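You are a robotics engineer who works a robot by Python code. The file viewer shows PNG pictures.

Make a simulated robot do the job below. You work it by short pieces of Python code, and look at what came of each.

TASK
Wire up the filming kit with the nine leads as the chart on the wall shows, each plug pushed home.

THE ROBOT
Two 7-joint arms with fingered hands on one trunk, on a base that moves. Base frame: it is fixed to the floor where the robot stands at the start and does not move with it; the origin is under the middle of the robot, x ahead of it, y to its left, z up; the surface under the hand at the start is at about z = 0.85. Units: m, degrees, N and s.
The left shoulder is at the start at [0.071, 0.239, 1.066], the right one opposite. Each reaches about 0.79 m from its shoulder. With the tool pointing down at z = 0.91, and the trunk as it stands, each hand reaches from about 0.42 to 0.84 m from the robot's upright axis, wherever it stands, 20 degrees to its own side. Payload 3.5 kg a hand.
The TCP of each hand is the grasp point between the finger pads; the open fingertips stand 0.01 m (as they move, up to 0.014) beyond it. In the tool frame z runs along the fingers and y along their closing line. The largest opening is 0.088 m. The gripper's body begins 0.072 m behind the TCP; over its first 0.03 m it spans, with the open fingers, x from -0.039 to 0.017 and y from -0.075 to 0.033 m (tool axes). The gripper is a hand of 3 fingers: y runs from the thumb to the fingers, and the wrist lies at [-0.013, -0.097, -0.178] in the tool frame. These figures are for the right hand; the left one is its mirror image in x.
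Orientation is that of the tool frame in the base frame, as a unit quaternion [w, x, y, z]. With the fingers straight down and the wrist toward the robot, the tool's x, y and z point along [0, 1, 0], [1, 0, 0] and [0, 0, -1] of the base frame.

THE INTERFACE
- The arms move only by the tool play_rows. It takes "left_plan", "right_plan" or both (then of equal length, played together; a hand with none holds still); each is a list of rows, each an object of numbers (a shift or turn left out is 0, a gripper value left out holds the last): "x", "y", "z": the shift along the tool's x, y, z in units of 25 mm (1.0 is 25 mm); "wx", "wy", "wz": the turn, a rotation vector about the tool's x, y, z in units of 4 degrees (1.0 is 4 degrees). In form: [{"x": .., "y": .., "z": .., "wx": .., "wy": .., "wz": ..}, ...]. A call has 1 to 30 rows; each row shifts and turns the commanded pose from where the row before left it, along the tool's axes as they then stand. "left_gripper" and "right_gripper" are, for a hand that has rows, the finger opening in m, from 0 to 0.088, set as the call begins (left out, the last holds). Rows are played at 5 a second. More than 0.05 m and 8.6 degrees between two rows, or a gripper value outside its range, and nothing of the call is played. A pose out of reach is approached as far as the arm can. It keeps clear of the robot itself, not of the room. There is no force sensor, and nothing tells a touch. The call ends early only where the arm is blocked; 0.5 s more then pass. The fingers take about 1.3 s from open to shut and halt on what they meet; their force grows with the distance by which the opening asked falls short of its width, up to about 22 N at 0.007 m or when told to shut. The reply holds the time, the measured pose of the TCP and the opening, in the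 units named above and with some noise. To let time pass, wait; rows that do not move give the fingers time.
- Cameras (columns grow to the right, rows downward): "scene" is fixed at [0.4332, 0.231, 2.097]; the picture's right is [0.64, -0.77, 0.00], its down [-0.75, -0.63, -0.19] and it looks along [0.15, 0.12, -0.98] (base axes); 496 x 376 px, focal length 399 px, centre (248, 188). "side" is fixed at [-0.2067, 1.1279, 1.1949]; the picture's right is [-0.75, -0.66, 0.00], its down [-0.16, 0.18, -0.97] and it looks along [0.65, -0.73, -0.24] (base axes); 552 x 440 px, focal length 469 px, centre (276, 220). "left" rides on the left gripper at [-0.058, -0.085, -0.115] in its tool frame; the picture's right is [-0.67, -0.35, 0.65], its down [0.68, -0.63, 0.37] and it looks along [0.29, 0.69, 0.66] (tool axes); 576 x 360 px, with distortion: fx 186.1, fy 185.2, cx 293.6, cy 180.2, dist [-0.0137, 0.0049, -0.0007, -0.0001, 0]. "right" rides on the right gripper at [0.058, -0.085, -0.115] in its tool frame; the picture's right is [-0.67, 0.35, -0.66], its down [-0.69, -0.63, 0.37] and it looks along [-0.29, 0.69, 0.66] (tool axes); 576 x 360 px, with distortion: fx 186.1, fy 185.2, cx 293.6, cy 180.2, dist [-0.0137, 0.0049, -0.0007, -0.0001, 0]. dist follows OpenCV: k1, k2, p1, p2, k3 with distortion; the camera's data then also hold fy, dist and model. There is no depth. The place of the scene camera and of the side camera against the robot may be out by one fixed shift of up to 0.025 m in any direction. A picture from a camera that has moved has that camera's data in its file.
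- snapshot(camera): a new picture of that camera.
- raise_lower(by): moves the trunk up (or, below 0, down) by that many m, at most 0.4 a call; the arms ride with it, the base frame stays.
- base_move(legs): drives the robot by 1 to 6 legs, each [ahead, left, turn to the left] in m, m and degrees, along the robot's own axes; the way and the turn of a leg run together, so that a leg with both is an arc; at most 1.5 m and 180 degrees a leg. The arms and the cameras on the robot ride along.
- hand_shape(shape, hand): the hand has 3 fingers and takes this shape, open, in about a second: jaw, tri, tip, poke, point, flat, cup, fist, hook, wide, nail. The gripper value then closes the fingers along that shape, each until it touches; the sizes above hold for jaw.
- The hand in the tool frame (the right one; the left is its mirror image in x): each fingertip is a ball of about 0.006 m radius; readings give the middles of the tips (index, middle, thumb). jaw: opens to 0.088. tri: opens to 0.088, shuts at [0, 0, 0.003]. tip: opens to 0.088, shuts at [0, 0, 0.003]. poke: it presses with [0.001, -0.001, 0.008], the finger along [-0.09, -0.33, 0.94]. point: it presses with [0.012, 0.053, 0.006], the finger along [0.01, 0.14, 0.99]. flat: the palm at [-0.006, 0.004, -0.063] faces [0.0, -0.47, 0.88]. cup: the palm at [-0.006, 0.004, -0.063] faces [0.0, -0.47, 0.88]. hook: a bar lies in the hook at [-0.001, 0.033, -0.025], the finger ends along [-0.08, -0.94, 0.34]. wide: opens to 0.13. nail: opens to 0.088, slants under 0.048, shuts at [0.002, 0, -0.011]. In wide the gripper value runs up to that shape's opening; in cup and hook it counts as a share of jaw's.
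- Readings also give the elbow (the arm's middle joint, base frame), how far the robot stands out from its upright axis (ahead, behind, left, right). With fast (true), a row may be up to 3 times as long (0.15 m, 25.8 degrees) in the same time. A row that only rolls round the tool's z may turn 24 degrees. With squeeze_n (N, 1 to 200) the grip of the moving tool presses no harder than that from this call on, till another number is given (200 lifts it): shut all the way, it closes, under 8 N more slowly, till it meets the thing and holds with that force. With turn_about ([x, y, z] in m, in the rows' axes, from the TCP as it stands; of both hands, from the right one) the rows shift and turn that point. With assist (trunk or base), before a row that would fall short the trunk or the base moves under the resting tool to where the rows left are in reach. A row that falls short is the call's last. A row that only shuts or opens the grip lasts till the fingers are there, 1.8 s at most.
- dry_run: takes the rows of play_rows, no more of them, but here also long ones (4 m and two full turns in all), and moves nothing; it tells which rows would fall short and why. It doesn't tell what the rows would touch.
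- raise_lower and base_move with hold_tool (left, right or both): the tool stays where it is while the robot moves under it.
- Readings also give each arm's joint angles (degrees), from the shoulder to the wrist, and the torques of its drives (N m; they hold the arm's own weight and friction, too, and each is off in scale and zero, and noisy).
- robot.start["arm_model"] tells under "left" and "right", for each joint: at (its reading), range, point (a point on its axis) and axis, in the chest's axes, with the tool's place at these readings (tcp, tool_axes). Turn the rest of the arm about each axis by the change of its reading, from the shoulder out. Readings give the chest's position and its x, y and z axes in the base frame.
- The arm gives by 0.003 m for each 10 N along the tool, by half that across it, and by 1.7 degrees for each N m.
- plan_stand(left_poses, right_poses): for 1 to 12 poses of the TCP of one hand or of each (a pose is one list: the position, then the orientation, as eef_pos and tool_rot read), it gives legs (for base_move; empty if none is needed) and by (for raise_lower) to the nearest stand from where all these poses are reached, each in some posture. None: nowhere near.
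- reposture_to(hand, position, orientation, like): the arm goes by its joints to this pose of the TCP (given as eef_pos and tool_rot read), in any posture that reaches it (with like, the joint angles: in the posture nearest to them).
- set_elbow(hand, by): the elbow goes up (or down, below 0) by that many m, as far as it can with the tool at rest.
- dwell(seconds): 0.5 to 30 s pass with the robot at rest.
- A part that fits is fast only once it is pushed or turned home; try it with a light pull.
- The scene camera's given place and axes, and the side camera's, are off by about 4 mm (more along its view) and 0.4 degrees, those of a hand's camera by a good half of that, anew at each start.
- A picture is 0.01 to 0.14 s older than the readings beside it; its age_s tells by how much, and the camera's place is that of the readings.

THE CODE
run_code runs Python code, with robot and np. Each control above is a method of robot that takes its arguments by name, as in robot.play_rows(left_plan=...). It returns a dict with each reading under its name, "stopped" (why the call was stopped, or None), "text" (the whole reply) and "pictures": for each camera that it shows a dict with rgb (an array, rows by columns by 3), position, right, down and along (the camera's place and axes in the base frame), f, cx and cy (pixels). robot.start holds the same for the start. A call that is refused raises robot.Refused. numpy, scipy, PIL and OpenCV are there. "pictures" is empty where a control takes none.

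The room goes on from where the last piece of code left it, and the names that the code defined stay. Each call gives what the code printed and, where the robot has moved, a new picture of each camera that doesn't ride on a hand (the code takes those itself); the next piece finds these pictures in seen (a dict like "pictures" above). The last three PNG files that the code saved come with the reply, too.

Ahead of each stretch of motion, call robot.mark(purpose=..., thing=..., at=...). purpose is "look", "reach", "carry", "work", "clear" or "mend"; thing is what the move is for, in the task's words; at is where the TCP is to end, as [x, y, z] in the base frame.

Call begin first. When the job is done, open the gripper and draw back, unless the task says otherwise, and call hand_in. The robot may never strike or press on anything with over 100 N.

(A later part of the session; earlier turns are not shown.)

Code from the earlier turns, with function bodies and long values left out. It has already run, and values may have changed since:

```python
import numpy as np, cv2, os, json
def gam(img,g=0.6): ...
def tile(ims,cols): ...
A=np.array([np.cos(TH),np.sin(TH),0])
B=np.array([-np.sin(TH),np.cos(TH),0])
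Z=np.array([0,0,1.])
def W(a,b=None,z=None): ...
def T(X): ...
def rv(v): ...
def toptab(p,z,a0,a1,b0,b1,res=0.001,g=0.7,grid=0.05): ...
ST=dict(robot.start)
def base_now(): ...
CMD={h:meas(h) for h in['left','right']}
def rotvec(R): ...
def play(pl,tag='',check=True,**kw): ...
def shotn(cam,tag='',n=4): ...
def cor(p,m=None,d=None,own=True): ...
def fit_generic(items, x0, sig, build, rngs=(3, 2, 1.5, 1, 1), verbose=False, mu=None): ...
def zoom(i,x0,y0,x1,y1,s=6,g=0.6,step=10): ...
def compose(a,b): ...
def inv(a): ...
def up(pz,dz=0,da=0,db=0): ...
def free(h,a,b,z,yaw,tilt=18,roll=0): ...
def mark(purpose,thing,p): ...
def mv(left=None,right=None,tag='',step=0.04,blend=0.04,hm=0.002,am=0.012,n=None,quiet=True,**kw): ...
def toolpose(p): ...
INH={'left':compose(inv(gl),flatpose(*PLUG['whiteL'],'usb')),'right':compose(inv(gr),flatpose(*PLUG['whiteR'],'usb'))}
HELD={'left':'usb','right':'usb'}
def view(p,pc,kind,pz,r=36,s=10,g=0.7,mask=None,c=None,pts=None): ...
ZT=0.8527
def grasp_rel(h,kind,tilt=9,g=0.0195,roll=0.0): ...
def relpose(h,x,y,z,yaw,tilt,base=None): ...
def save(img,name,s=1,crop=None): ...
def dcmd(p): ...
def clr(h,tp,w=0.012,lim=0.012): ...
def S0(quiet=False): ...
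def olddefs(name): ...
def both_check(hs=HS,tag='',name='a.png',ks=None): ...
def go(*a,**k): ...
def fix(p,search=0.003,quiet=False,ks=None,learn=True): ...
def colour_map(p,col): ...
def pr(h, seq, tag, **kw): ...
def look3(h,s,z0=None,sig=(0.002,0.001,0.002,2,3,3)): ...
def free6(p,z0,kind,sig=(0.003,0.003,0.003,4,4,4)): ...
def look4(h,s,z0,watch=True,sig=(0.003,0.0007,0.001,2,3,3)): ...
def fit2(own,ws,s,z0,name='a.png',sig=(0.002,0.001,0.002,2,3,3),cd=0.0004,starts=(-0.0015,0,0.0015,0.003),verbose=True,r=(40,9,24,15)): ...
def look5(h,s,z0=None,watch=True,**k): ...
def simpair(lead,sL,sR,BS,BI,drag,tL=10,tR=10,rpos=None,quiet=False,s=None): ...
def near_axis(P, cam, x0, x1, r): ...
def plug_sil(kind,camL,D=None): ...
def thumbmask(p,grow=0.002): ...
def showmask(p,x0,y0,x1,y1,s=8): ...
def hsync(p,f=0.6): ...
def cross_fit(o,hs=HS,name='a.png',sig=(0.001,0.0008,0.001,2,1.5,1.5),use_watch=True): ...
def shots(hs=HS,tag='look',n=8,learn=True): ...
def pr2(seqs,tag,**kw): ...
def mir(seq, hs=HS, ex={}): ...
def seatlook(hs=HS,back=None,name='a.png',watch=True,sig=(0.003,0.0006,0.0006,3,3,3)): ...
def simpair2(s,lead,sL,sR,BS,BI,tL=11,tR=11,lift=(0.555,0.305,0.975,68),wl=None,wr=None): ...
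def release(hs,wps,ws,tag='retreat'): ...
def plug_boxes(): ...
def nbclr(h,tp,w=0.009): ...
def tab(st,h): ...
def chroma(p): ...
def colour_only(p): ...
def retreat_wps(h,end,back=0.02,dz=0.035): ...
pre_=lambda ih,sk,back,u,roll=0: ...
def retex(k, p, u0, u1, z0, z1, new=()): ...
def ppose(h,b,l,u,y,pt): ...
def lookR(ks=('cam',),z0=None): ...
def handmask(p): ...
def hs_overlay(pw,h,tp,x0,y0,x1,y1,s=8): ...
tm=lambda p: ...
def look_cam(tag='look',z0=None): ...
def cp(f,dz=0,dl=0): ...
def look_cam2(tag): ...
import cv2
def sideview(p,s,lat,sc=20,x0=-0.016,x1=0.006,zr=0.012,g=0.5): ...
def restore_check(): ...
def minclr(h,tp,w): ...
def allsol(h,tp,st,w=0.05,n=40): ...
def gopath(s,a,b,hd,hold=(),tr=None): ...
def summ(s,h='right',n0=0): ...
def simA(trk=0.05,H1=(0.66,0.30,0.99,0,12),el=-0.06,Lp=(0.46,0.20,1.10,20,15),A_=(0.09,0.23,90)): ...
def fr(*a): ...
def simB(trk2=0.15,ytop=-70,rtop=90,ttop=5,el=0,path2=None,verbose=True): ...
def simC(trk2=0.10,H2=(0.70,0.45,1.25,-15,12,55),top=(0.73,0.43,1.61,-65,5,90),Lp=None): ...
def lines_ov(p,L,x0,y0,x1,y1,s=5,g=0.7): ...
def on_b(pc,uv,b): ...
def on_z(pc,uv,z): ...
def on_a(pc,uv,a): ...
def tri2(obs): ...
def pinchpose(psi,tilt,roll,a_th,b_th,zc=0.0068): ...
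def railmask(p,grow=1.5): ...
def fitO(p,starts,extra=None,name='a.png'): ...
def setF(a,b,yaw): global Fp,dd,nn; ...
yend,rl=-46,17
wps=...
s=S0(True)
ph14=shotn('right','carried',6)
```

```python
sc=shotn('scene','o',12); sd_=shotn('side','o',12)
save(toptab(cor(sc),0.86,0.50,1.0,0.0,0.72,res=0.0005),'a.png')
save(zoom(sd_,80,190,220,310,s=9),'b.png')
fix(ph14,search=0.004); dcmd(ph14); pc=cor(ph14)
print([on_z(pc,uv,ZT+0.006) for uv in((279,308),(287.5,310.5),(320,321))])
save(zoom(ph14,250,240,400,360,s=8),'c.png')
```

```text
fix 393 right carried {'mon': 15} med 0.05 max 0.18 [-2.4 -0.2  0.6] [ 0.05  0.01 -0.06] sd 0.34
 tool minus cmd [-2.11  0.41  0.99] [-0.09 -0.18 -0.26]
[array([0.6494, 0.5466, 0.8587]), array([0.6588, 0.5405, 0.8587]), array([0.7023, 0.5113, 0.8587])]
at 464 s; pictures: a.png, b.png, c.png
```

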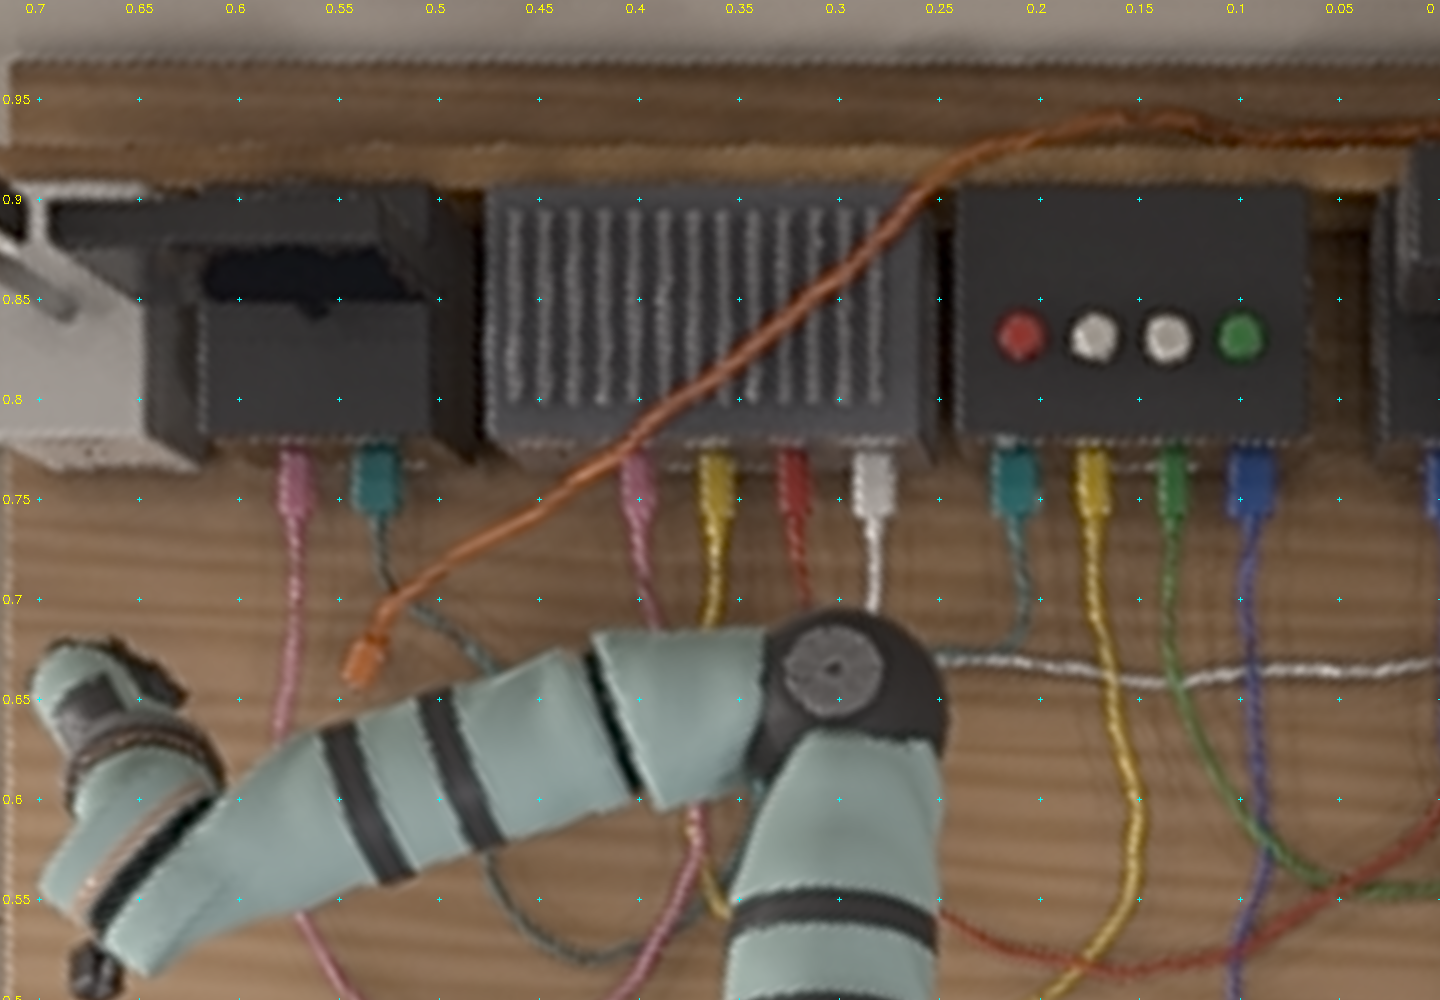

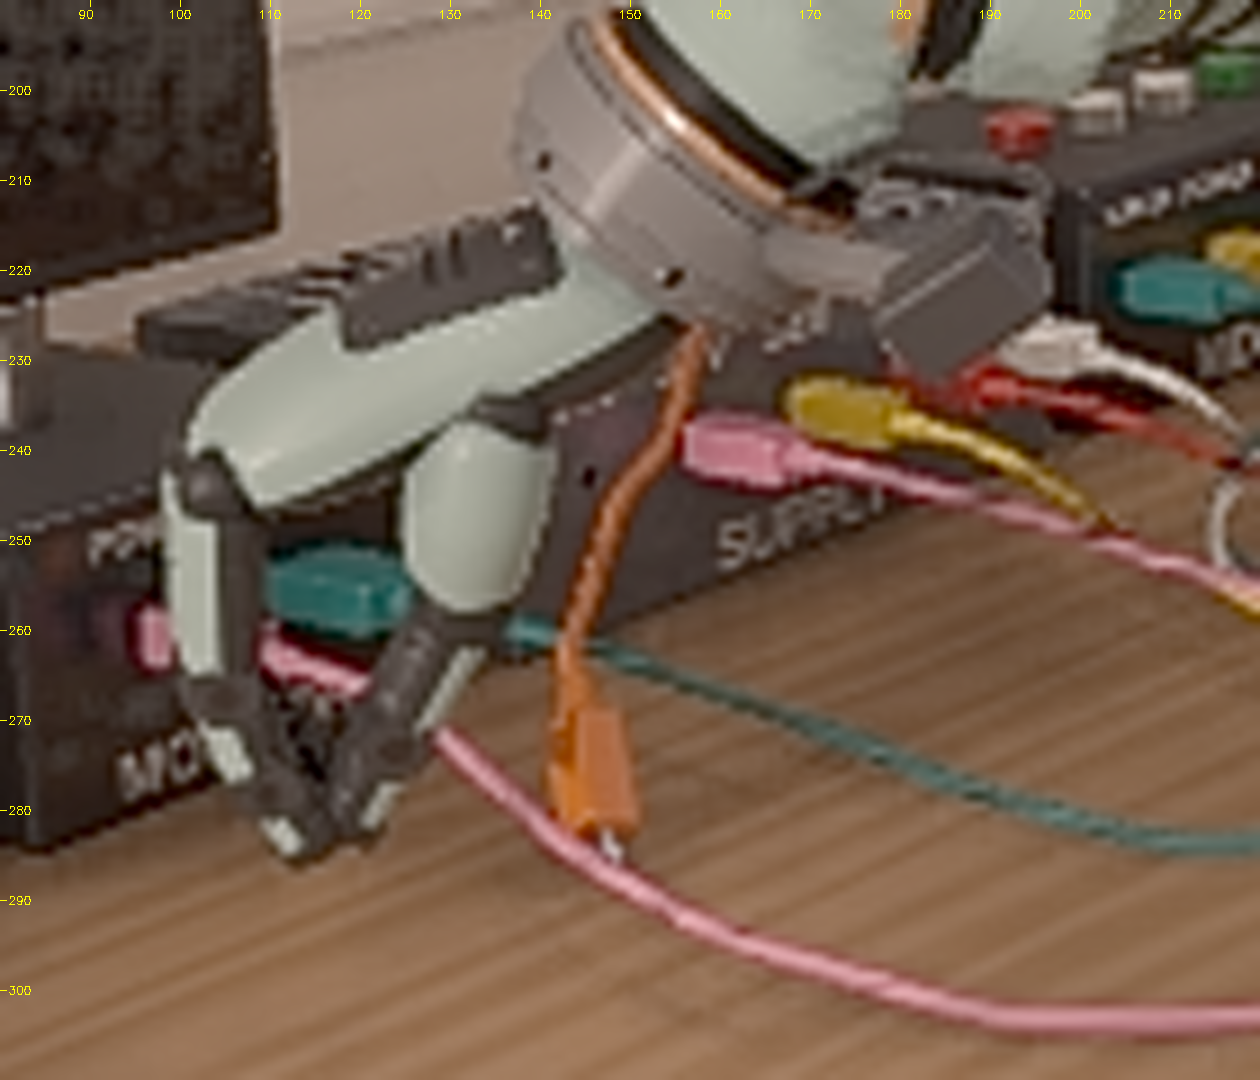

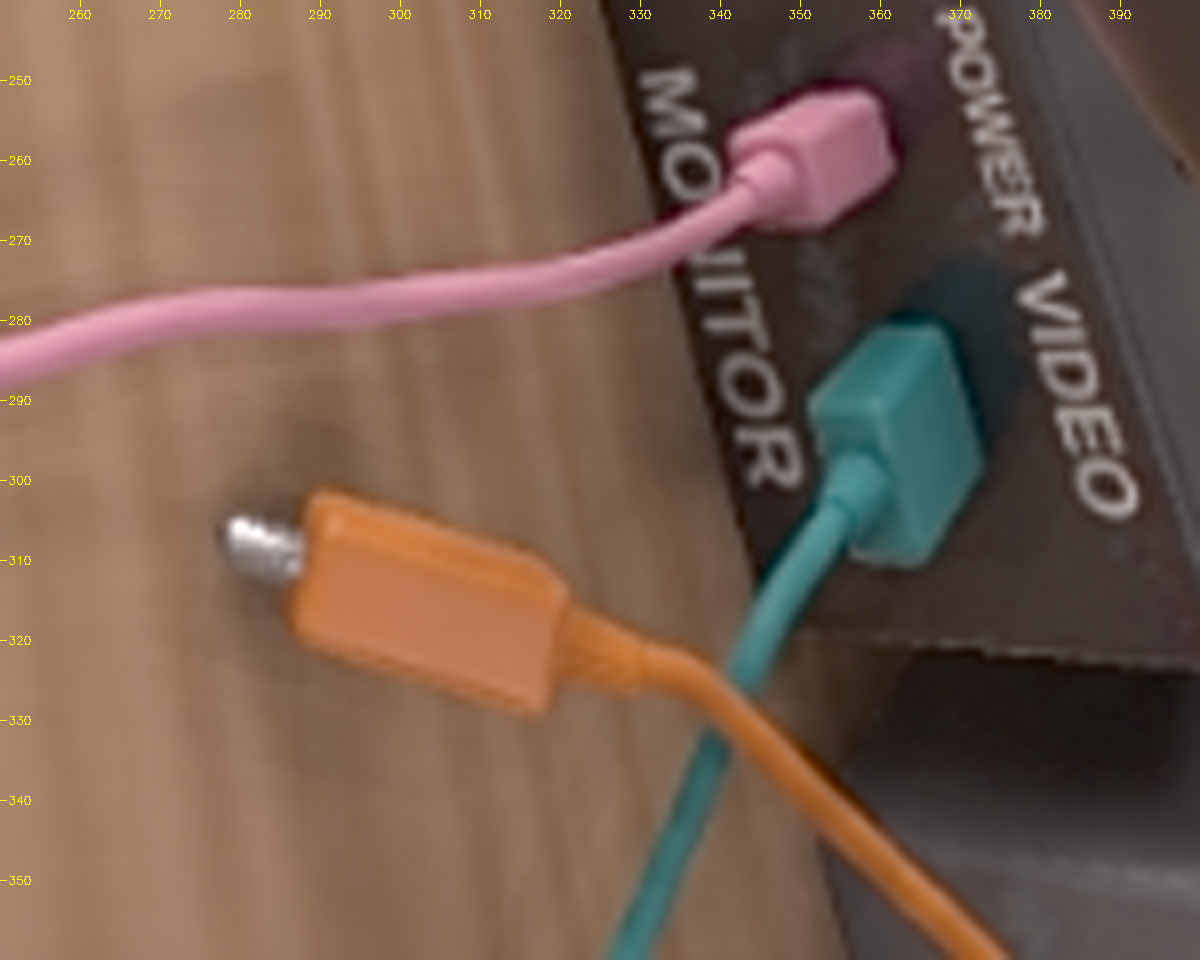

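```python
def plugR(yaw,pitch,roll): return rv([0,0,yaw])@np.array([A,B,Z]).T@rv([0,pitch,0])@rv([roll,0,0])
def ypr(R):
    M=np.array([A,B,Z])@R; yaw=np.degrees(np.arctan2(M[1,0],M[0,0])); pit=np.degrees(-np.arcsin(M[2,0])); roll=np.degrees(np.arctan2(M[2,1],M[2,2])); return np.round([yaw,pit,roll],1)
csd=cor(sd_); cs=cor(sc)
for nm_,u1,u2 in(('pin',(278.5,306.5),(148.3,285.3)),('face',(288.5,310.3),(147.5,281.5)),('rear',(319,319),(144.5,271)),('boot end',(330.5,323),(143,263.5))):
    print(nm_,tri2([(pc,u1),(csd,u2)]))
best=[]
for r0 in(-20,0,20,40):
    z0=(W(0.657,0.538,0.862),plugR(155,32,r0))
    b_=lambda x,key:('dc',z0[0]+z0[1]@x[:3]+(x[6:9] if key=='w' else 0),z0[1]@rv(x[3:6]),None)
    x,sd,med,n=fit_generic([(ph14,pc,'o',None),(sd_,csd,'w',None)],np.zeros(9),[0.005]*3+[15,10,10]+[0.002]*3,b_,(6,4,3,2,1.5,1,1))
    z=b_(x,'o')[1:3]; best.append((med,z,b_(x,'w')[1:3])); print(r0,np.round(T(z[0]),4),ypr(z[1]),round(med,2),n,np.round(T(x[6:9])*1000,1),'pin z',T(z[0]+z[1][:,0]*0.007)[2]-ZT)
_,ZO,zw=min(best,key=lambda t:t[0])
save(tile([view(ph14,pc,'dc',ZO,40,9),view(sd_,csd,'dc',zw,20,18)],2),'a.png')
```

```text
pin (array([0.6489, 0.5482, 0.8593]), [array([ 0.3, -0.3]), array([0.1, 0.1])])
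face (array([0.6558, 0.5424, 0.8633]), [array([ 0.3, -0.3]), array([0.2, 0.1])])
rear (array([0.6801, 0.5245, 0.8742]), [array([-0.5,  0.4]), array([-0.3, -0.2])])
boot end (array([0.6826, 0.5223, 0.8864]), [array([ 1.5, -1.2]), array([0.7, 0.6])])
-20 [0.6588 0.5408 0.8599] [141.8  31.  -23.7] 0.13 213 [ 0.7 -0.3  0.8] pin z 0.0035776573053394323
0 [0.6585 0.5409 0.8601] [141.9  30.7 -23.3] 0.14 212 [ 0.7 -0.2  0.8] pin z 0.0038173919197327377
20 [0.6618 0.5389 0.8569] [141.5  34.9  13. ] 0.3 223 [-0.1 -1.2  2.7] pin z 0.00022536063901745784
40 [0.659  0.5406 0.8596] [141.8  31.3  64.2] 0.14 208 [ 0.7 -0.3  1.1] pin z 0.003257405663335655
at 464 s; pictures: a.png
```

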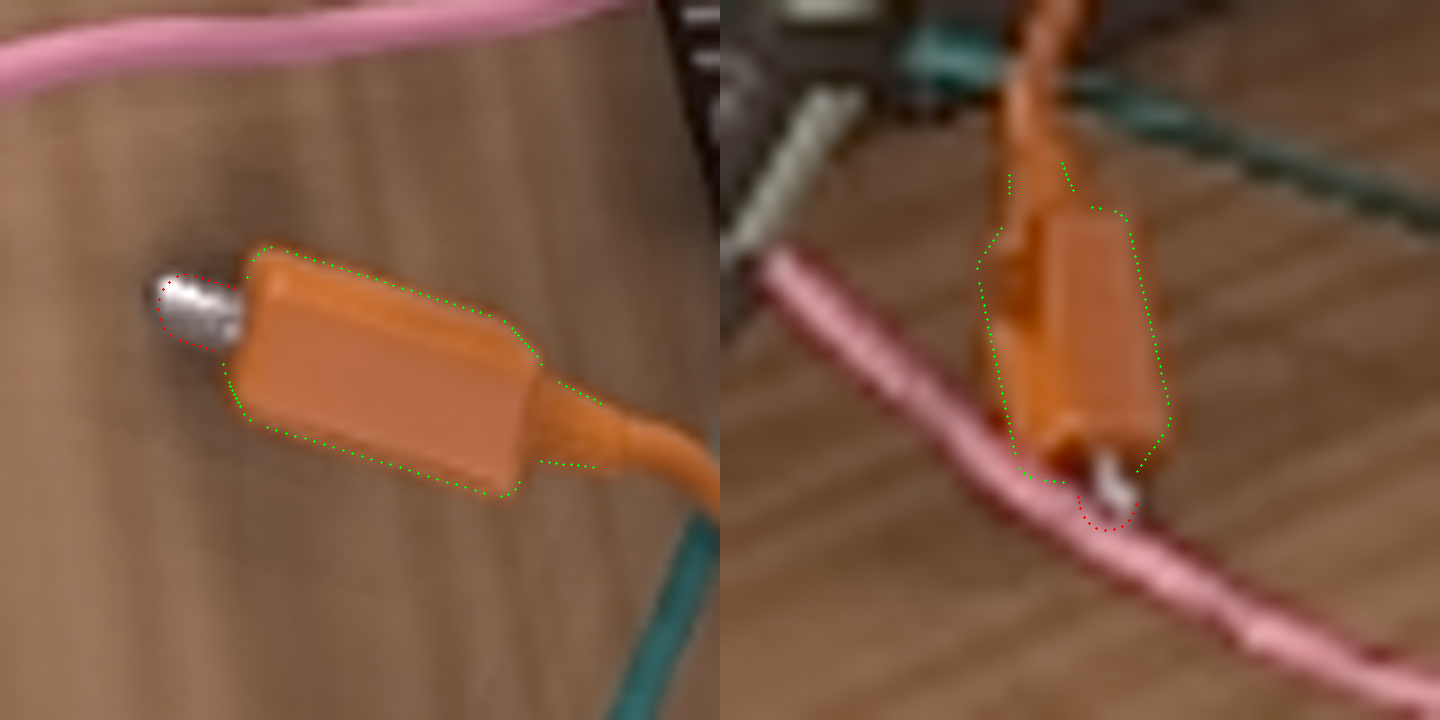

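```python
def graspO(z,roll=-18,tilt=11,g=0.0205,h='left'):
    y,p_,r_=ypr(z[1]); zz=(z[0],plugR(y,p_,roll)); return compose(zz,grasp_rel(h,'dc',tilt,g))
print(grasp_rel('left','dc',11,0.0205)[0], olddefs('pickpose')[-1][2])
s1=S0(True)
s1.move(None,[fr(0.62,0.635,0.96,-30,9,8),fr(0.50,0.69,1.0,35,12,10),relpose('right',0.47,-0.24,1.0,-10,12)],w=0.022); print('R back',summ(s1),s1.aa)
for bb in(0.2,0.3,0.4,0.54):
  for trk in(0.05,-0.03):
    s=s1.copy(); n0=len(s.log); gopath(s,0.056,bb,0); a0=summ(s,'right',n0); n0=len(s.log)
    if trk!=0.05: s.go(tr=trk,hold=('left','right'))
    G=graspO(ZO); 
    s.move([free('left',0.56,0.55,1.03,90,5,-5),(G[0]-G[1][:,2]*0.07,G[1]),G],w=0.022)
    print(bb,trk,'R',a0,'\n     L',summ(s,'left',n0),'aa',round(s.aa,3))
print(T(G[0]),clr('left',G,0.022,0.03))
```

```text
[-0.0211 -0.0015  0.0022] def pickpose(h,nm,**k):
    kind=KIND[nm[:-1]]; return compose(flatpose(*PLUG[nm],kind),grasp_rel(h,kind,k.pop('tilt',TILTS[kind]),**k))
R back e0 lim21(j4) q4 114 sv 0.083 hand 73 idx3/table arm 109 elbow/sup q [ 46  70 -14 114 126 -94  -9] el [0.58 0.44 1.06] 0.3449487382596324
0.2 0.05 R e0 lim30(j4) q4 114 sv 0.100 hand 160 idx3/table arm 6 elbow/rwall q [ 46  70 -14 114 126 -94  -9] el [ 0.28 -0.29  1.06] 
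     L e0 lim11(j7) q4 101 sv 0.077 hand 32 thb3/table arm 72 flange/table q [  65   63  -66  101   54 -105  158] el [0.34 0.65 1.07] aa 0.346
0.2 -0.03 R e0 lim30(j4) q4 114 sv 0.100 hand 160 idx3/table arm 6 elbow/rwall q [ 46  70 -14 114 126 -94  -9] el [ 0.28 -0.29  1.06] 
     L e0 lim6(j7) q4 111 sv 0.066 hand 32 thb3/table arm 72 flange/table q [  80   76  -62  116   72 -117  163] el [0.36 0.68 1.03] aa 0.342
0.3 0.05 R e0 lim30(j4) q4 114 sv 0.100 hand 160 idx3/table arm 106 elbow/rwall q [ 46  70 -14 114 126 -94  -9] el [ 0.28 -0.19  1.06] 
     L e0 lim5(j7) q4 98 sv 0.058 hand 32 thb3/table arm 65 elbow/table q [  59   42  -51   98   53 -127  161] el [0.36 0.68 0.99] aa 0.29
0.3 -0.03 R e0 lim30(j4) q4 114 sv 0.100 hand 160 idx3/table arm 106 elbow/rwall q [ 46  70 -14 114 126 -94  -9] el [ 0.28 -0.19  1.06] 
     L e32 lim3(j7) q4 106 sv 0.070 hand 36 thb3/table arm 83 flange/table q [ 146   47 -143  106   93  -72  169] el [0.41 0.6  1.24] aa 0.297
0.4 0.05 R e0 lim30(j4) q4 114 sv 0.100 hand 160 idx3/table arm 138 elbow/table q [ 46  70 -14 114 126 -94  -9] el [ 0.28 -0.09  1.06] 
     L e19 lim3(j7) q4 89 sv 0.048 hand 32 thb3/table arm 24 elbow/table q [  62   25  -51   89   52 -139  167] el [0.39 0.69 0.97] aa 0.19
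0.4 -0.03 R e0 lim30(j4) q4 114 sv 0.100 hand 160 idx3/table arm 138 elbow/table q [ 46  70 -14 114 126 -94  -9] el [ 0.28 -0.09  1.06] 
     L e30 lim2(j7) q4 97 sv 0.073 hand 35 thb3/table arm 82 flange/table q [ 150   25 -143   97  111  -70  170] el [0.41 0.58 1.24] aa 0.194
0.54 0.05 R e0 lim30(j4) q4 114 sv 0.100 hand 160 idx3/table arm 138 elbow/table q [ 46  70 -14 114 126 -94  -9] el [0.28 0.05 1.06] 
     L e17 lim2(j7) q4 56 sv 0.067 hand 33 thb3/table arm 76 flange/table q [ 122   -6 -141   56  123  -79  170] el [0.39 0.61 1.19] aa 0.052
0.54 -0.03 R e0 lim30(j4) q4 114 sv 0.100 hand 160 idx3/table arm 138 elbow/table q [ 46  70 -14 114 126 -94  -9] el [0.28 0.05 1.06] 
     L e17 lim4(j7) q4 76 sv 0.073 hand 34 thb3/table arm 78 flange/table q [ 150    1 -142   76  132  -76  168] el [0.38 0.61 1.2 ] aa 0.054
[0.6724 0.531  0.8729] [('idx', 'table', 18.2), ('mid', 'table', 13.3), ('thb', 'table', 6.8), ('idx2', 'table', 29.7), ('mid2', 'table', 23.9), ('thb2', 'table', 16.4)]
at 464 s; pictures: none, as the robot has not moved
```

```python
def fl(*a): return free('left',*a)
def graspO(z,roll=-18,tilt=11,g=0.0205,h='left',dy=0):
    y,p_,r_=ypr(z[1]); R=plugR(y+dy,p_,roll); c=z[0]-z[1][:,0]*g; return compose((c+R[:,0]*g,R),grasp_rel(h,'dc',tilt,g))
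s1=S0(True)
s1.move(None,[fr(0.62,0.635,0.96,-30,9,8),fr(0.50,0.69,1.0,35,12,10),relpose('right',0.47,-0.20,1.02,-10,12)],w=0.022)
res_={}
for st_ in((0.056,0.28,0),(0.045,0.28,10),(0.022,0.28,20),(0.022,0.34,20)):
  for dy in(0,-12):
    s=s1.copy(); n0=len(s.log); gopath(s,*st_); a0=summ(s,'right',n0); n0=len(s.log)
    G=graspO(ZO,dy=dy)
    s.move([fl(0.56,0.58,1.03,90,5,-5),(G[0]-G[1][:,2]*0.07,G[1]),G],w=0.022); a1=summ(s,'left',n0); n0=len(s.log)
    s.move([up(G,0.04),fl(0.69,0.46,1.02,115,5,-30),fl(0.70,0.40,1.25,100,11,-60),fl(0.70,0.36,1.45,90,11,-85)]); a2=summ(s,'left',n0); n0=len(s.log)
    s.go(tr=0.15); s.move([fl(0.70,0.36,1.65,90,11,-95),fl(0.66,0.43,1.65,90,11,-95)]); a3=summ(s,'left',n0); res_[st_,dy]=s
    print(st_,dy,'R',a0,'\n     pick',a1,'\n     up',a2,'\n     top',a3,'aa',round(min(l[2] for l in s.log),3))
```

```text
(0.056, 0.28, 0) 0 R e0 lim28(j4) q4 116 sv 0.104 hand 180 idx3/table arm 102 elbow/rwall q [ 55  67 -20 116 124 -94  -1] el [ 0.31 -0.2   1.07] 
     pick e0 lim6(j7) q4 99 sv 0.063 hand 32 thb3/table arm 72 flange/table q [  59   46  -53   99   53 -123  160] el [0.36 0.68 1.  ] 
     up e0 lim12(j7) q4 85 sv 0.080 hand 51 thb3/table arm 85 elbow/table q [120  46 -67  85  21 -88 104] el [0.4  0.58 1.28] 
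     top e0 lim51(j1) q4 57 sv 0.088 hand 260 idx/bwall arm 293 shoulder/table q [118  50 -74  74  11 -69 108] el [0.32 0.61 1.42] aa 0.193
(0.056, 0.28, 0) -12 R e0 lim28(j4) q4 116 sv 0.104 hand 180 idx3/table arm 102 elbow/rwall q [ 55  67 -20 116 124 -94  -1] el [ 0.31 -0.2   1.07] 
     pick e0 lim15(j7) q4 104 sv 0.080 hand 32 thb3/table arm 72 flange/table q [  68   57  -69  104   51 -102  154] el [0.36 0.71 1.06] 
     up e0 lim18(j7) q4 85 sv 0.083 hand 51 thb3/table arm 91 flange/table q [124  47 -75  85  25 -88 109] el [0.38 0.59 1.3 ] 
     top e0 lim47(j1) q4 57 sv 0.088 hand 260 idx/bwall arm 294 shoulder/table q [122  51 -81  74  14 -70 112] el [0.31 0.61 1.44] aa 0.193
(0.045, 0.28, 10) 0 R e0 lim28(j4) q4 116 sv 0.104 hand 180 idx3/table arm 150 elbow/table q [ 55  67 -20 116 124 -94  -1] el [ 0.37 -0.15  1.07] 
     pick e0 lim7(j7) q4 84 sv 0.083 hand 32 thb3/table arm 72 flange/table q [  80   37  -77   84   58 -107  161] el [0.35 0.66 1.07] 
     up e0 lim12(j7) q4 68 sv 0.100 hand 51 thb3/table arm 91 flange/table q [130  32 -81  68  22 -76 114] el [0.33 0.56 1.31] 
     top e0 lim21(j4) q4 23 sv 0.022 hand 260 idx/bwall arm 326 shoulder/table q [126  34 -87  55  11 -59 121] el [0.26 0.56 1.44] aa 0.112
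(0.045, 0.28, 10) -12 R e0 lim28(j4) q4 116 sv 0.104 hand 180 idx3/table arm 150 elbow/table q [ 55  67 -20 116 124 -94  -1] el [ 0.37 -0.15  1.07] 
     pick e0 lim23(j7) q4 90 sv 0.083 hand 32 thb3/table arm 72 flange/table q [ 76  42 -73  90  48 -94 146] el [0.33 0.69 1.06] 
     up e0 lim26(j7) q4 68 sv 0.103 hand 51 thb3/table arm 91 flange/table q [128  32 -78  68  21 -76 112] el [0.34 0.56 1.3 ] 
     top e0 lim21(j4) q4 23 sv 0.022 hand 260 idx/bwall arm 325 shoulder/table q [125  34 -85  55  10 -59 119] el [0.27 0.56 1.44] aa 0.112
(0.022, 0.28, 20) 0 R e0 lim28(j4) q4 116 sv 0.104 hand 180 idx3/table arm 150 elbow/table q [ 55  67 -20 116 124 -94  -1] el [ 0.42 -0.08  1.07] 
     pick e0 lim21(j7) q4 59 sv 0.082 hand 32 thb3/table arm 72 flange/table q [ 87  17 -78  59  52 -91 146] el [0.3  0.61 1.07] 
     up e0 lim26(j7) q4 36 sv 0.048 hand 51 thb3/table arm 91 flange/table q [134   9 -84  36  16 -55 115] el [0.28 0.48 1.29] 
     top e52 lim15(j4) q4 17 sv 0.011 hand 260 idx/bwall arm 352 flange/bwall q [127   9 -87  17  -2 -36 125] el [0.23 0.47 1.41] aa 0.049
(0.022, 0.28, 20) -12 R e0 lim28(j4) q4 116 sv 0.104 hand 180 idx3/table arm 150 elbow/table q [ 55  67 -20 116 124 -94  -1] el [ 0.42 -0.08  1.07] 
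     pick e0 lim28(j4) q4 67 sv 0.085 hand 32 thb3/table arm 72 flange/table q [ 83  23 -75  67  45 -81 134] el [0.29 0.64 1.06] 
     up e0 lim32(j2) q4 36 sv 0.048 hand 51 thb3/table arm 91 flange/table q [133   9 -81  36  14 -55 113] el [0.28 0.49 1.29] 
     top e52 lim15(j4) q4 17 sv 0.011 hand 260 idx/bwall arm 352 flange/bwall q [127   9 -87  17  -2 -36 125] el [0.23 0.47 1.41] aa 0.049
(0.022, 0.34, 20) 0 R e0 lim28(j4) q4 116 sv 0.104 hand 180 idx3/table arm 150 elbow/table q [ 55  67 -20 116 124 -94  -1] el [ 0.42 -0.02  1.07] 
     pick e0 lim16(j7) q4 53 sv 0.070 hand 32 thb3/table arm 72 flange/table q [ 91   8 -82  53  57 -93 151] el [0.31 0.62 1.07] 
     up e8 lim10(j4) q4 12 sv 0.002 hand 51 thb3/table arm 91 flange/table q [138  -7 -88  12  20 -46 110] el [0.27 0.46 1.27] 
     top e70 lim10(j4) q4 12 sv 0.002 hand 260 idx/bwall arm 352 flange/bwall q [130   1 -86  12   2 -37 122] el [0.22 0.49 1.4 ] aa 0.005
(0.022, 0.34, 20) -12 R e0 lim28(j4) q4 116 sv 0.104 hand 180 idx3/table arm 150 elbow/table q [ 55  67 -20 116 124 -94  -1] el [ 0.42 -0.02  1.07] 
     pick e0 lim27(j4) q4 63 sv 0.086 hand 32 thb3/table arm 72 flange/table q [ 88  15 -79  63  49 -84 140] el [0.3  0.66 1.07] 
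     up e8 lim10(j4) q4 12 sv 0.002 hand 51 thb3/table arm 91 flange/table q [138  -7 -87  12  19 -46 110] el [0.27 0.46 1.27] 
     top e70 lim10(j4) q4 12 sv 0.002 hand 260 idx/bwall arm 352 flange/bwall q [130   2 -86  12   2 -37 122] el [0.22 0.49 1.4 ] aa 0.009
at 464 s; pictures: none, as the robot has not moved
```

```python
mark('clear','orange plug',relpose('right',0.47,-0.23,1.02,-10,12)[0])
mv(None,[fr(0.62,0.635,0.96,-30,9,8),fr(0.50,0.69,1.0,35,12,10),relpose('right',0.47,-0.23,1.02,-10,12)],'back',right_gripper=0.022,squeeze_n=14)
print(ST['right_joint angles'],T(ST['right_elbow']))
s=S0(); gopath(s,0.054,0.28,0)
G=graspO(ZO,dy=-12)
mark('reach','orange plug',G[0])
o=go(0.054,0.28,0); print(o['stopped'],base_now())
s=S0(); s.move([fl(0.56,0.58,1.03,90,5,-5),(G[0]-G[1][:,2]*0.06,G[1])],w=0.022); s.move([G])
```

```text
back right at [0.3218 0.6953 1.0185] err mm [ 0.1  2.  -1.5] deg [-0.02 -0.22  0.15] w 0.0243
[51.5, 72.2, -16.9, 114.6, 128.0, -92.8, -7.1] [0.5863 0.4563 1.0777]
drive[0.05 0.28 0.  ] | arms apart 345
   l lim 25(j5) q4 115 sv 0.081 hand 269 idx3/table arm 252 shoulder/table q [ 79  95 -42 115 139 -79  -7] el [0.23 0.79 1.21]
   r lim 30(j4) q4 114 sv 0.097 hand 180 idx3/table arm 86 elbow/rwall q [ 52  73 -17 114 129 -93  -6] el [ 0.28 -0.21  1.09]
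legs [[-0.019, 0.119, -44.9], [0.085, -0.004, -44.9]]
None (np.float64(0.04818924067648335), np.float64(0.2774815436799788), 1.0)
move | arms apart 312
   l lim 16(j7) q4 113 sv 0.080 hand 86 thb3/table arm 126 flange/table q [  71   63  -65  113   61 -110  156] el [0.34 0.73 1.09]
move | arms apart 313
   l lim 17(j7) q4 104 sv 0.089 hand 32 thb3/table arm 72 flange/table q [  69   57  -69  104   51 -101  153] el [0.35 0.71 1.06]
at 474 s; pictures: scene, side
```

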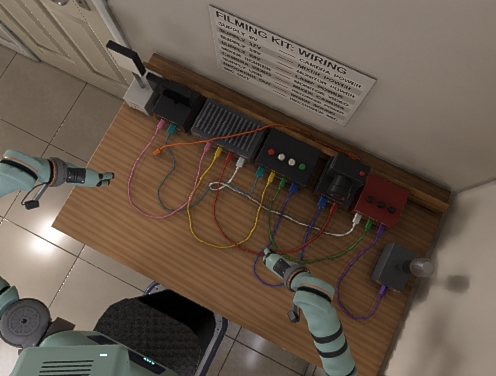

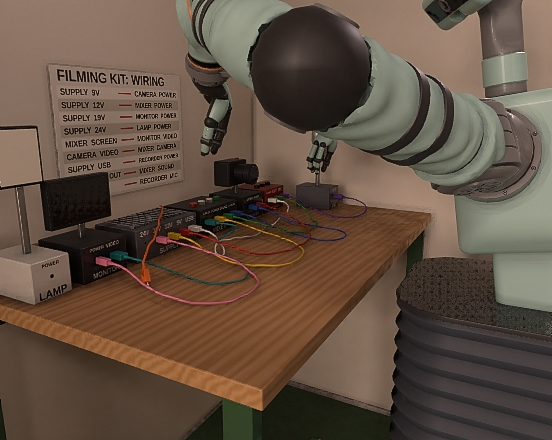

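```python
Hh=(G[0]-G[1][:,2]*0.035,G[1])
mv([fl(0.56,0.58,1.03,90,5,-5),(G[0]-G[1][:,2]*0.08,G[1]),Hh],None,'hover',left_gripper=0.024)
pl_=fix(shotn('left','hoverO',6),search=0.005); dcmd(pl_); print(ST['left_joint angles'],ST['left_fingertips'])
def fit6O(p,z0,others=(),name='a.png',sig=(0.003,0.003,0.003,6,4,4)):
    items=[(p,cor(p),'o',thumbmask(p,0.001))]+[(q,cor(q),'w',None) for q in others]
    b_=lambda x,key:('dc',z0[0]+z0[1]@x[:3]+(x[6:9] if key=='w' else 0),z0[1]@rv(x[3:6]),None)
    x,sd,med,n=fit_generic(items,np.zeros(9),list(sig)+[0.0007]*3,b_,(4,3,2,1.5,1,1)); z=b_(x,'o')[1:3]
    print(np.round(T(z[0]),4),ypr(z[1]),'med',round(med,2),n,'sd',np.round(sd[:3]*1000,2),'others',np.round(T(x[6:9])*1000,1))
    save(tile([view(p,cor(p),'dc',z,45,8,mask=items[0][3]),cv2.resize(gam(p['rgb']),None,fx=1.5,fy=1.5)],2),name); return z
Z1=fit6O(pl_,ZO,[ph14]); print(np.round(T(ZO[0]),4),ypr(ZO[1]))
```

```text
hover left at [0.6585 0.5328 0.9038] err mm [ 1.1  0.1 -0.5] deg [0.27 0.07 0.12] w 0.0209
 fix 396 left hoverO {'sup': 3, 'mon': 16, 'lamp': 5} med 0.24 max 0.69 [-0.7  0.2  0.3] [-0.    0.01 -0.15] sd 0.23
 tool minus cmd [ 1.77 -0.35  0.39] [ 0.13  0.04 -0.09]
[69.2, 59.3, -65.8, 108.6, 55.2, -106.8, 154.4] [[-0.0043, 0.0179, 0.0045], [0.0108, 0.0181, 0.0032], [0.0005, -0.0193, 0.0026]]
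[0.6588 0.5408 0.8592] [140.7  36.  -23.2] med 0.12 186 sd [0.29 0.26 0.76] others [ 0.4 -0.2 -0.1]
[0.6588 0.5408 0.8599] [141.8  31.  -23.7]
at 478 s; pictures: scene, side, a.png
```

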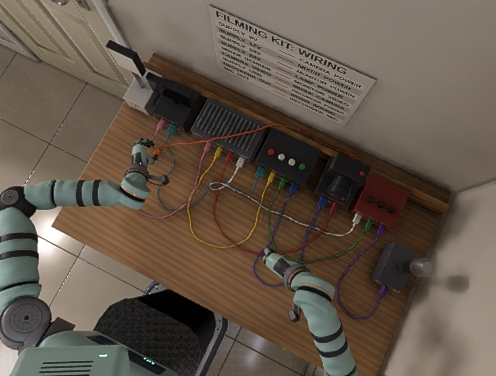

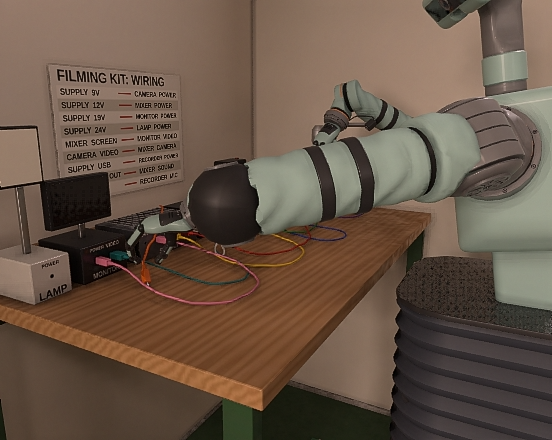

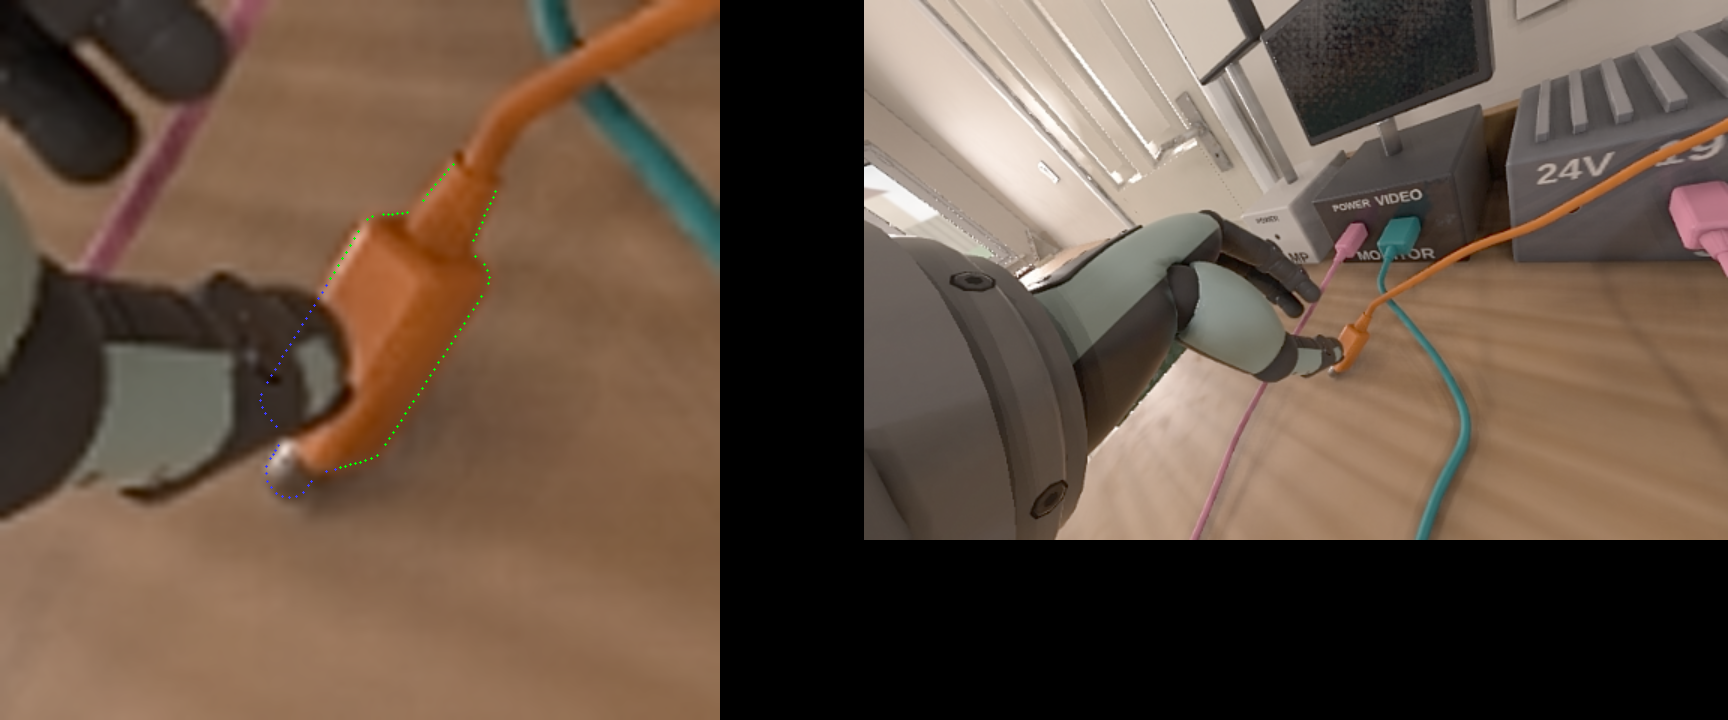

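```python
for n in ['hsync','close2','both_check','cross_fit','down_check','shift_for']: print(olddefs(n)[-1][2])
ZO=(Z1[0]+Z*0.0002,plugR(141,35,-23))
G=graspO(ZO,roll=-20,dy=-9)
hsync(pl_,0.7)
print(clr('left',G,0.022,0.02))
mv([(G[0]-G[1][:,2]*0.02,G[1]),G],None,'down',step=0.012,blend=0.008,hm=0.001)
pl2=fix(shotn('left','downO',6),search=0.003); dcmd(pl2)
Z2=fit6O(pl2,ZO,[ph14,pl_][:1])
rel=compose(inv(Z2),toolpose(pl2)); print('tcp in plug frame',np.round(rel[0]*1000,1),'tips',np.round([(rel[0]+rel[1]@np.array(t))*1000 for t in ST['left_fingertips']],1).tolist())
```

```text
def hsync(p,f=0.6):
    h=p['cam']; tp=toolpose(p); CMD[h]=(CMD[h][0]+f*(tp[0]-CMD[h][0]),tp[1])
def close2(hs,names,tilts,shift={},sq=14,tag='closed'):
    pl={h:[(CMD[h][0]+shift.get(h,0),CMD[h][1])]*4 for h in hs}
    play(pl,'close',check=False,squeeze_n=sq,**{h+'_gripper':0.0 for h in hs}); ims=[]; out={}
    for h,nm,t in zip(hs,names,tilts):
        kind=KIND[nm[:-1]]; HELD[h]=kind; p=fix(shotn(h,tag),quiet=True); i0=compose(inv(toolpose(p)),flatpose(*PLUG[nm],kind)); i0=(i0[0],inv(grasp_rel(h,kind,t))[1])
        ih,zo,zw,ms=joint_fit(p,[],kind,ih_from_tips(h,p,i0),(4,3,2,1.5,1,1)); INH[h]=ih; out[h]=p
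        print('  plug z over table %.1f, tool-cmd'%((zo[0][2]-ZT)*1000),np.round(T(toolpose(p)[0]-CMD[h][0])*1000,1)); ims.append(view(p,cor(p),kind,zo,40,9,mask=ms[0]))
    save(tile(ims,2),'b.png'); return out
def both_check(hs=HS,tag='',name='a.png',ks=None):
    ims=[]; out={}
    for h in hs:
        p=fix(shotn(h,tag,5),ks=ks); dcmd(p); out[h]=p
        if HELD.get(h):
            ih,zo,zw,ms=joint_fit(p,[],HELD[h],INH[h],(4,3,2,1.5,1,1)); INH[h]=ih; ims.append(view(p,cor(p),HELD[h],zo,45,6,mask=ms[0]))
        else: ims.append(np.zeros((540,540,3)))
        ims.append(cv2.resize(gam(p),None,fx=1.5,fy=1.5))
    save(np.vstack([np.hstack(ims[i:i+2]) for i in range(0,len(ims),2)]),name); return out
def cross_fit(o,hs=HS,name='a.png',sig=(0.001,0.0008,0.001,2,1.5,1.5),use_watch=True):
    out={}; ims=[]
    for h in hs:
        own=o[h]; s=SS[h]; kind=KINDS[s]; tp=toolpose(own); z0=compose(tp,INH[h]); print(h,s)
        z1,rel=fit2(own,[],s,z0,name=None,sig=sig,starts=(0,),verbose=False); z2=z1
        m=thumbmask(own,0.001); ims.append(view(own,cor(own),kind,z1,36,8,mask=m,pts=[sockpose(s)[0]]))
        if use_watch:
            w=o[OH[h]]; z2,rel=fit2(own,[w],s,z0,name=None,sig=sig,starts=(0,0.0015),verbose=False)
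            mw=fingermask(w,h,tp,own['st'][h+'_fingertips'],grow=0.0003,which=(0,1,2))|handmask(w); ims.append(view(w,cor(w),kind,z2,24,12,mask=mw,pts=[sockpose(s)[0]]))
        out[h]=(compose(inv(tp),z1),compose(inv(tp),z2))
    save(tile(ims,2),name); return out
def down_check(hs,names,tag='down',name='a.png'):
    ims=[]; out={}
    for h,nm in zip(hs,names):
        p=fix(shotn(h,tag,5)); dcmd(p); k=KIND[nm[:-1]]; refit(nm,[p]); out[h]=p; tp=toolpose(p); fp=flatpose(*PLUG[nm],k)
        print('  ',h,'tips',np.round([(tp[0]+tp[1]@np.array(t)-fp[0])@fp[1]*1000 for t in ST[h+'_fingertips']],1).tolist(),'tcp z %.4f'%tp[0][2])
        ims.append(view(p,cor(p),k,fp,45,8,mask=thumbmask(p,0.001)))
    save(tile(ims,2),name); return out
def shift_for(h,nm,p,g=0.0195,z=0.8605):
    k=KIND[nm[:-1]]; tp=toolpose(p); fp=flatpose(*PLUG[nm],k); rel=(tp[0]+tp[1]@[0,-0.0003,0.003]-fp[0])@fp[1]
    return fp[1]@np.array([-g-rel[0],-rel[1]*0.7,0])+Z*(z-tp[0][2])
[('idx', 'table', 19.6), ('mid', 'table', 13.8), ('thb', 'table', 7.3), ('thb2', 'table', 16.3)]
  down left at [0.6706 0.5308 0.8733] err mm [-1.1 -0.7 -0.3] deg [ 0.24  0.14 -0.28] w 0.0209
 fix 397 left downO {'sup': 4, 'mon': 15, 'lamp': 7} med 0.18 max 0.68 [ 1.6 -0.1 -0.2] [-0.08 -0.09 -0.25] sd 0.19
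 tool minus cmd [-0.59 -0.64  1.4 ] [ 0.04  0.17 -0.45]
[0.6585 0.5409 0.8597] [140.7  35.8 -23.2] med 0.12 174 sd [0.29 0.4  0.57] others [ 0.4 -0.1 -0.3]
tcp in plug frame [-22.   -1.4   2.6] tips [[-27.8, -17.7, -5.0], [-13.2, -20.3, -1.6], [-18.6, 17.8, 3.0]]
at 480 s; pictures: scene, side, a.png
```

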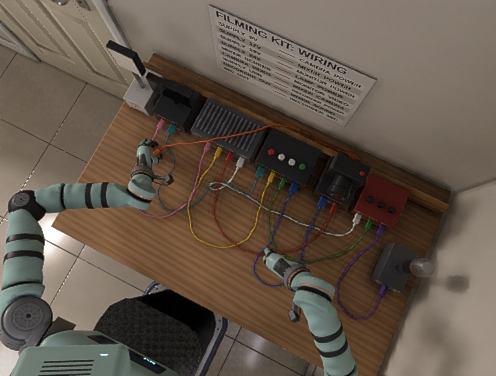

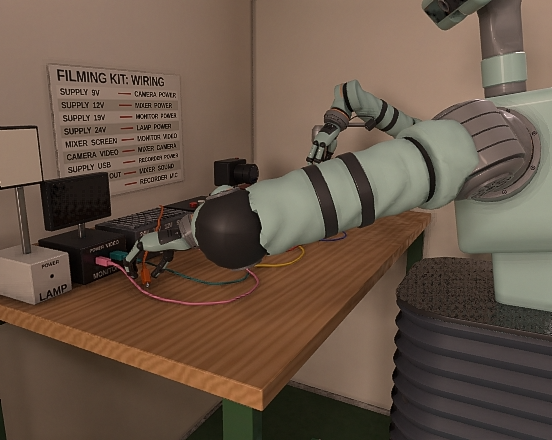

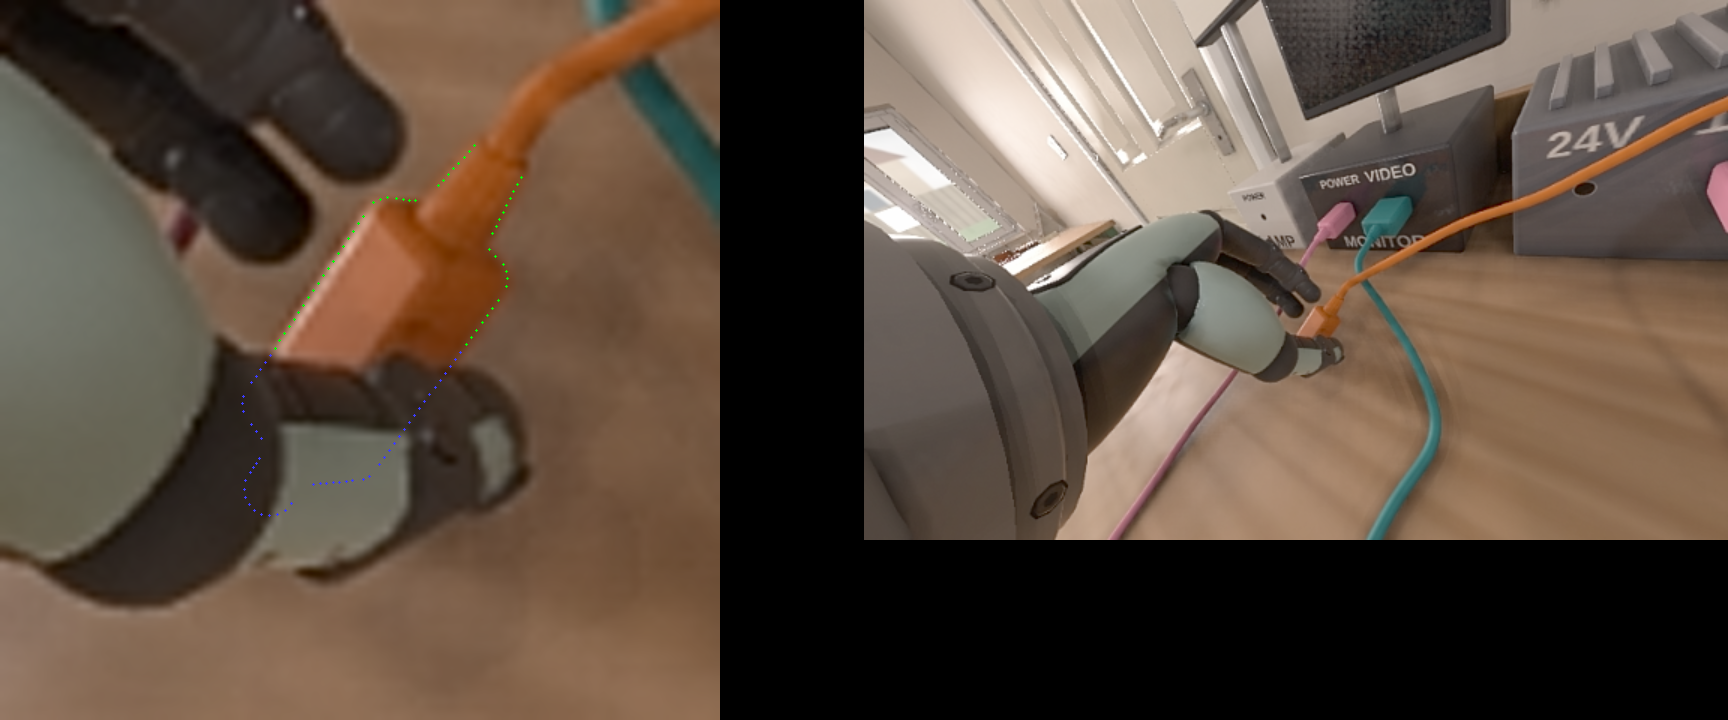

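```python
gr=grasp_rel('left','dc',11,0.0202); gr=(gr[0]+[0,0,0.0006],gr[1])
Rm=rv([0,0,-3])@rv([2,0,0]); cpt=np.array([-0.0202,0,0]); G2=compose(Z2,(cpt+Rm@(gr[0]-cpt),Rm@gr[1]))
tp=toolpose(pl2); G2c=(G2[0]+(CMD['left'][0]-tp[0])*0.7,G2[1]@tp[1].T@CMD['left'][1])
rel=compose(inv(Z2),G2); print('tips',np.round([(rel[0]+rel[1]@np.array(t))*1000 for t in ST['left_fingertips']],1).tolist(),np.round(T(G2c[0]-CMD['left'][0])*1000,1),np.round(rotvec(CMD['left'][1].T@G2c[1]),1))
s=S0(); s.move([G2c],w=0.02)
mv([G2c],None,'square',n=2,hm=0.001)
play({'left':[CMD['left']]*4},'close',check=False,squeeze_n=12,left_gripper=0.0); print(ST['left_fingertips'])
HELD['left']='dc'; INH['left']=inv(grasp_rel('left','dc',11,0.0202))
bc=both_check(['left'],'closed'); print(np.round(INH['left'][0]*1000,1),np.round(rotvec(inv(grasp_rel('left','dc',11))[1].T@INH['left'][1]),1))
```

```text
tips [[-25.1, -19.1, -3.2], [-10.6, -20.2, 1.0], [-18.9, 17.7, 0.9]] [-0.9  0.6 -0.2] [-5.6  2.  -5.4]
move | arms apart 302
   l lim 6(j7) q4 101 sv 0.093 hand 29 thb3/table arm 63 flange/table q [  65   50  -63  101   51 -118  166] el [0.35 0.69 1.03]
  square left at [0.6682 0.5321 0.8734] err mm [-2.6  0.  -0. ] deg [-0.08  0.12  0.17] w 0.0209
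  close left at [0.6685 0.5321 0.8736] err mm [-2.3  0.1  0.2] deg [-0.08 -0.01  0.03] w 0.0039
[[-0.0047, 0.0079, 0.0037], [0.0084, 0.0098, 0.0038], [0.0012, -0.011, 0.0028]]
 fix 398 left closed {'sup': 3, 'mon': 14, 'lamp': 12} med 0.22 max 0.79 [ 0.5 -0.2  0.6] [-0.08 -0.07 -0.25] sd 0.17
 tool minus cmd [0.02 0.36 0.96] [-0.06  0.02 -0.16]
 joint left in hand [ 0.0188 -0.0013  0.0057] rot [ 0.3 -1.5 -1.5] cams differ [0. 0. 0.] med 0.08 48 sd [0.44 0.54 0.67] [1.9 1.5 1.1] tips [[-23.2, -9.8, -1.9], [-10.2, -11.3, 0.2], [-18.0, 9.3, -0.1]]
[18.8 -1.3  5.7] [ 0.3 -1.5 -1.5]
at 483 s; pictures: scene, side, a.png
```

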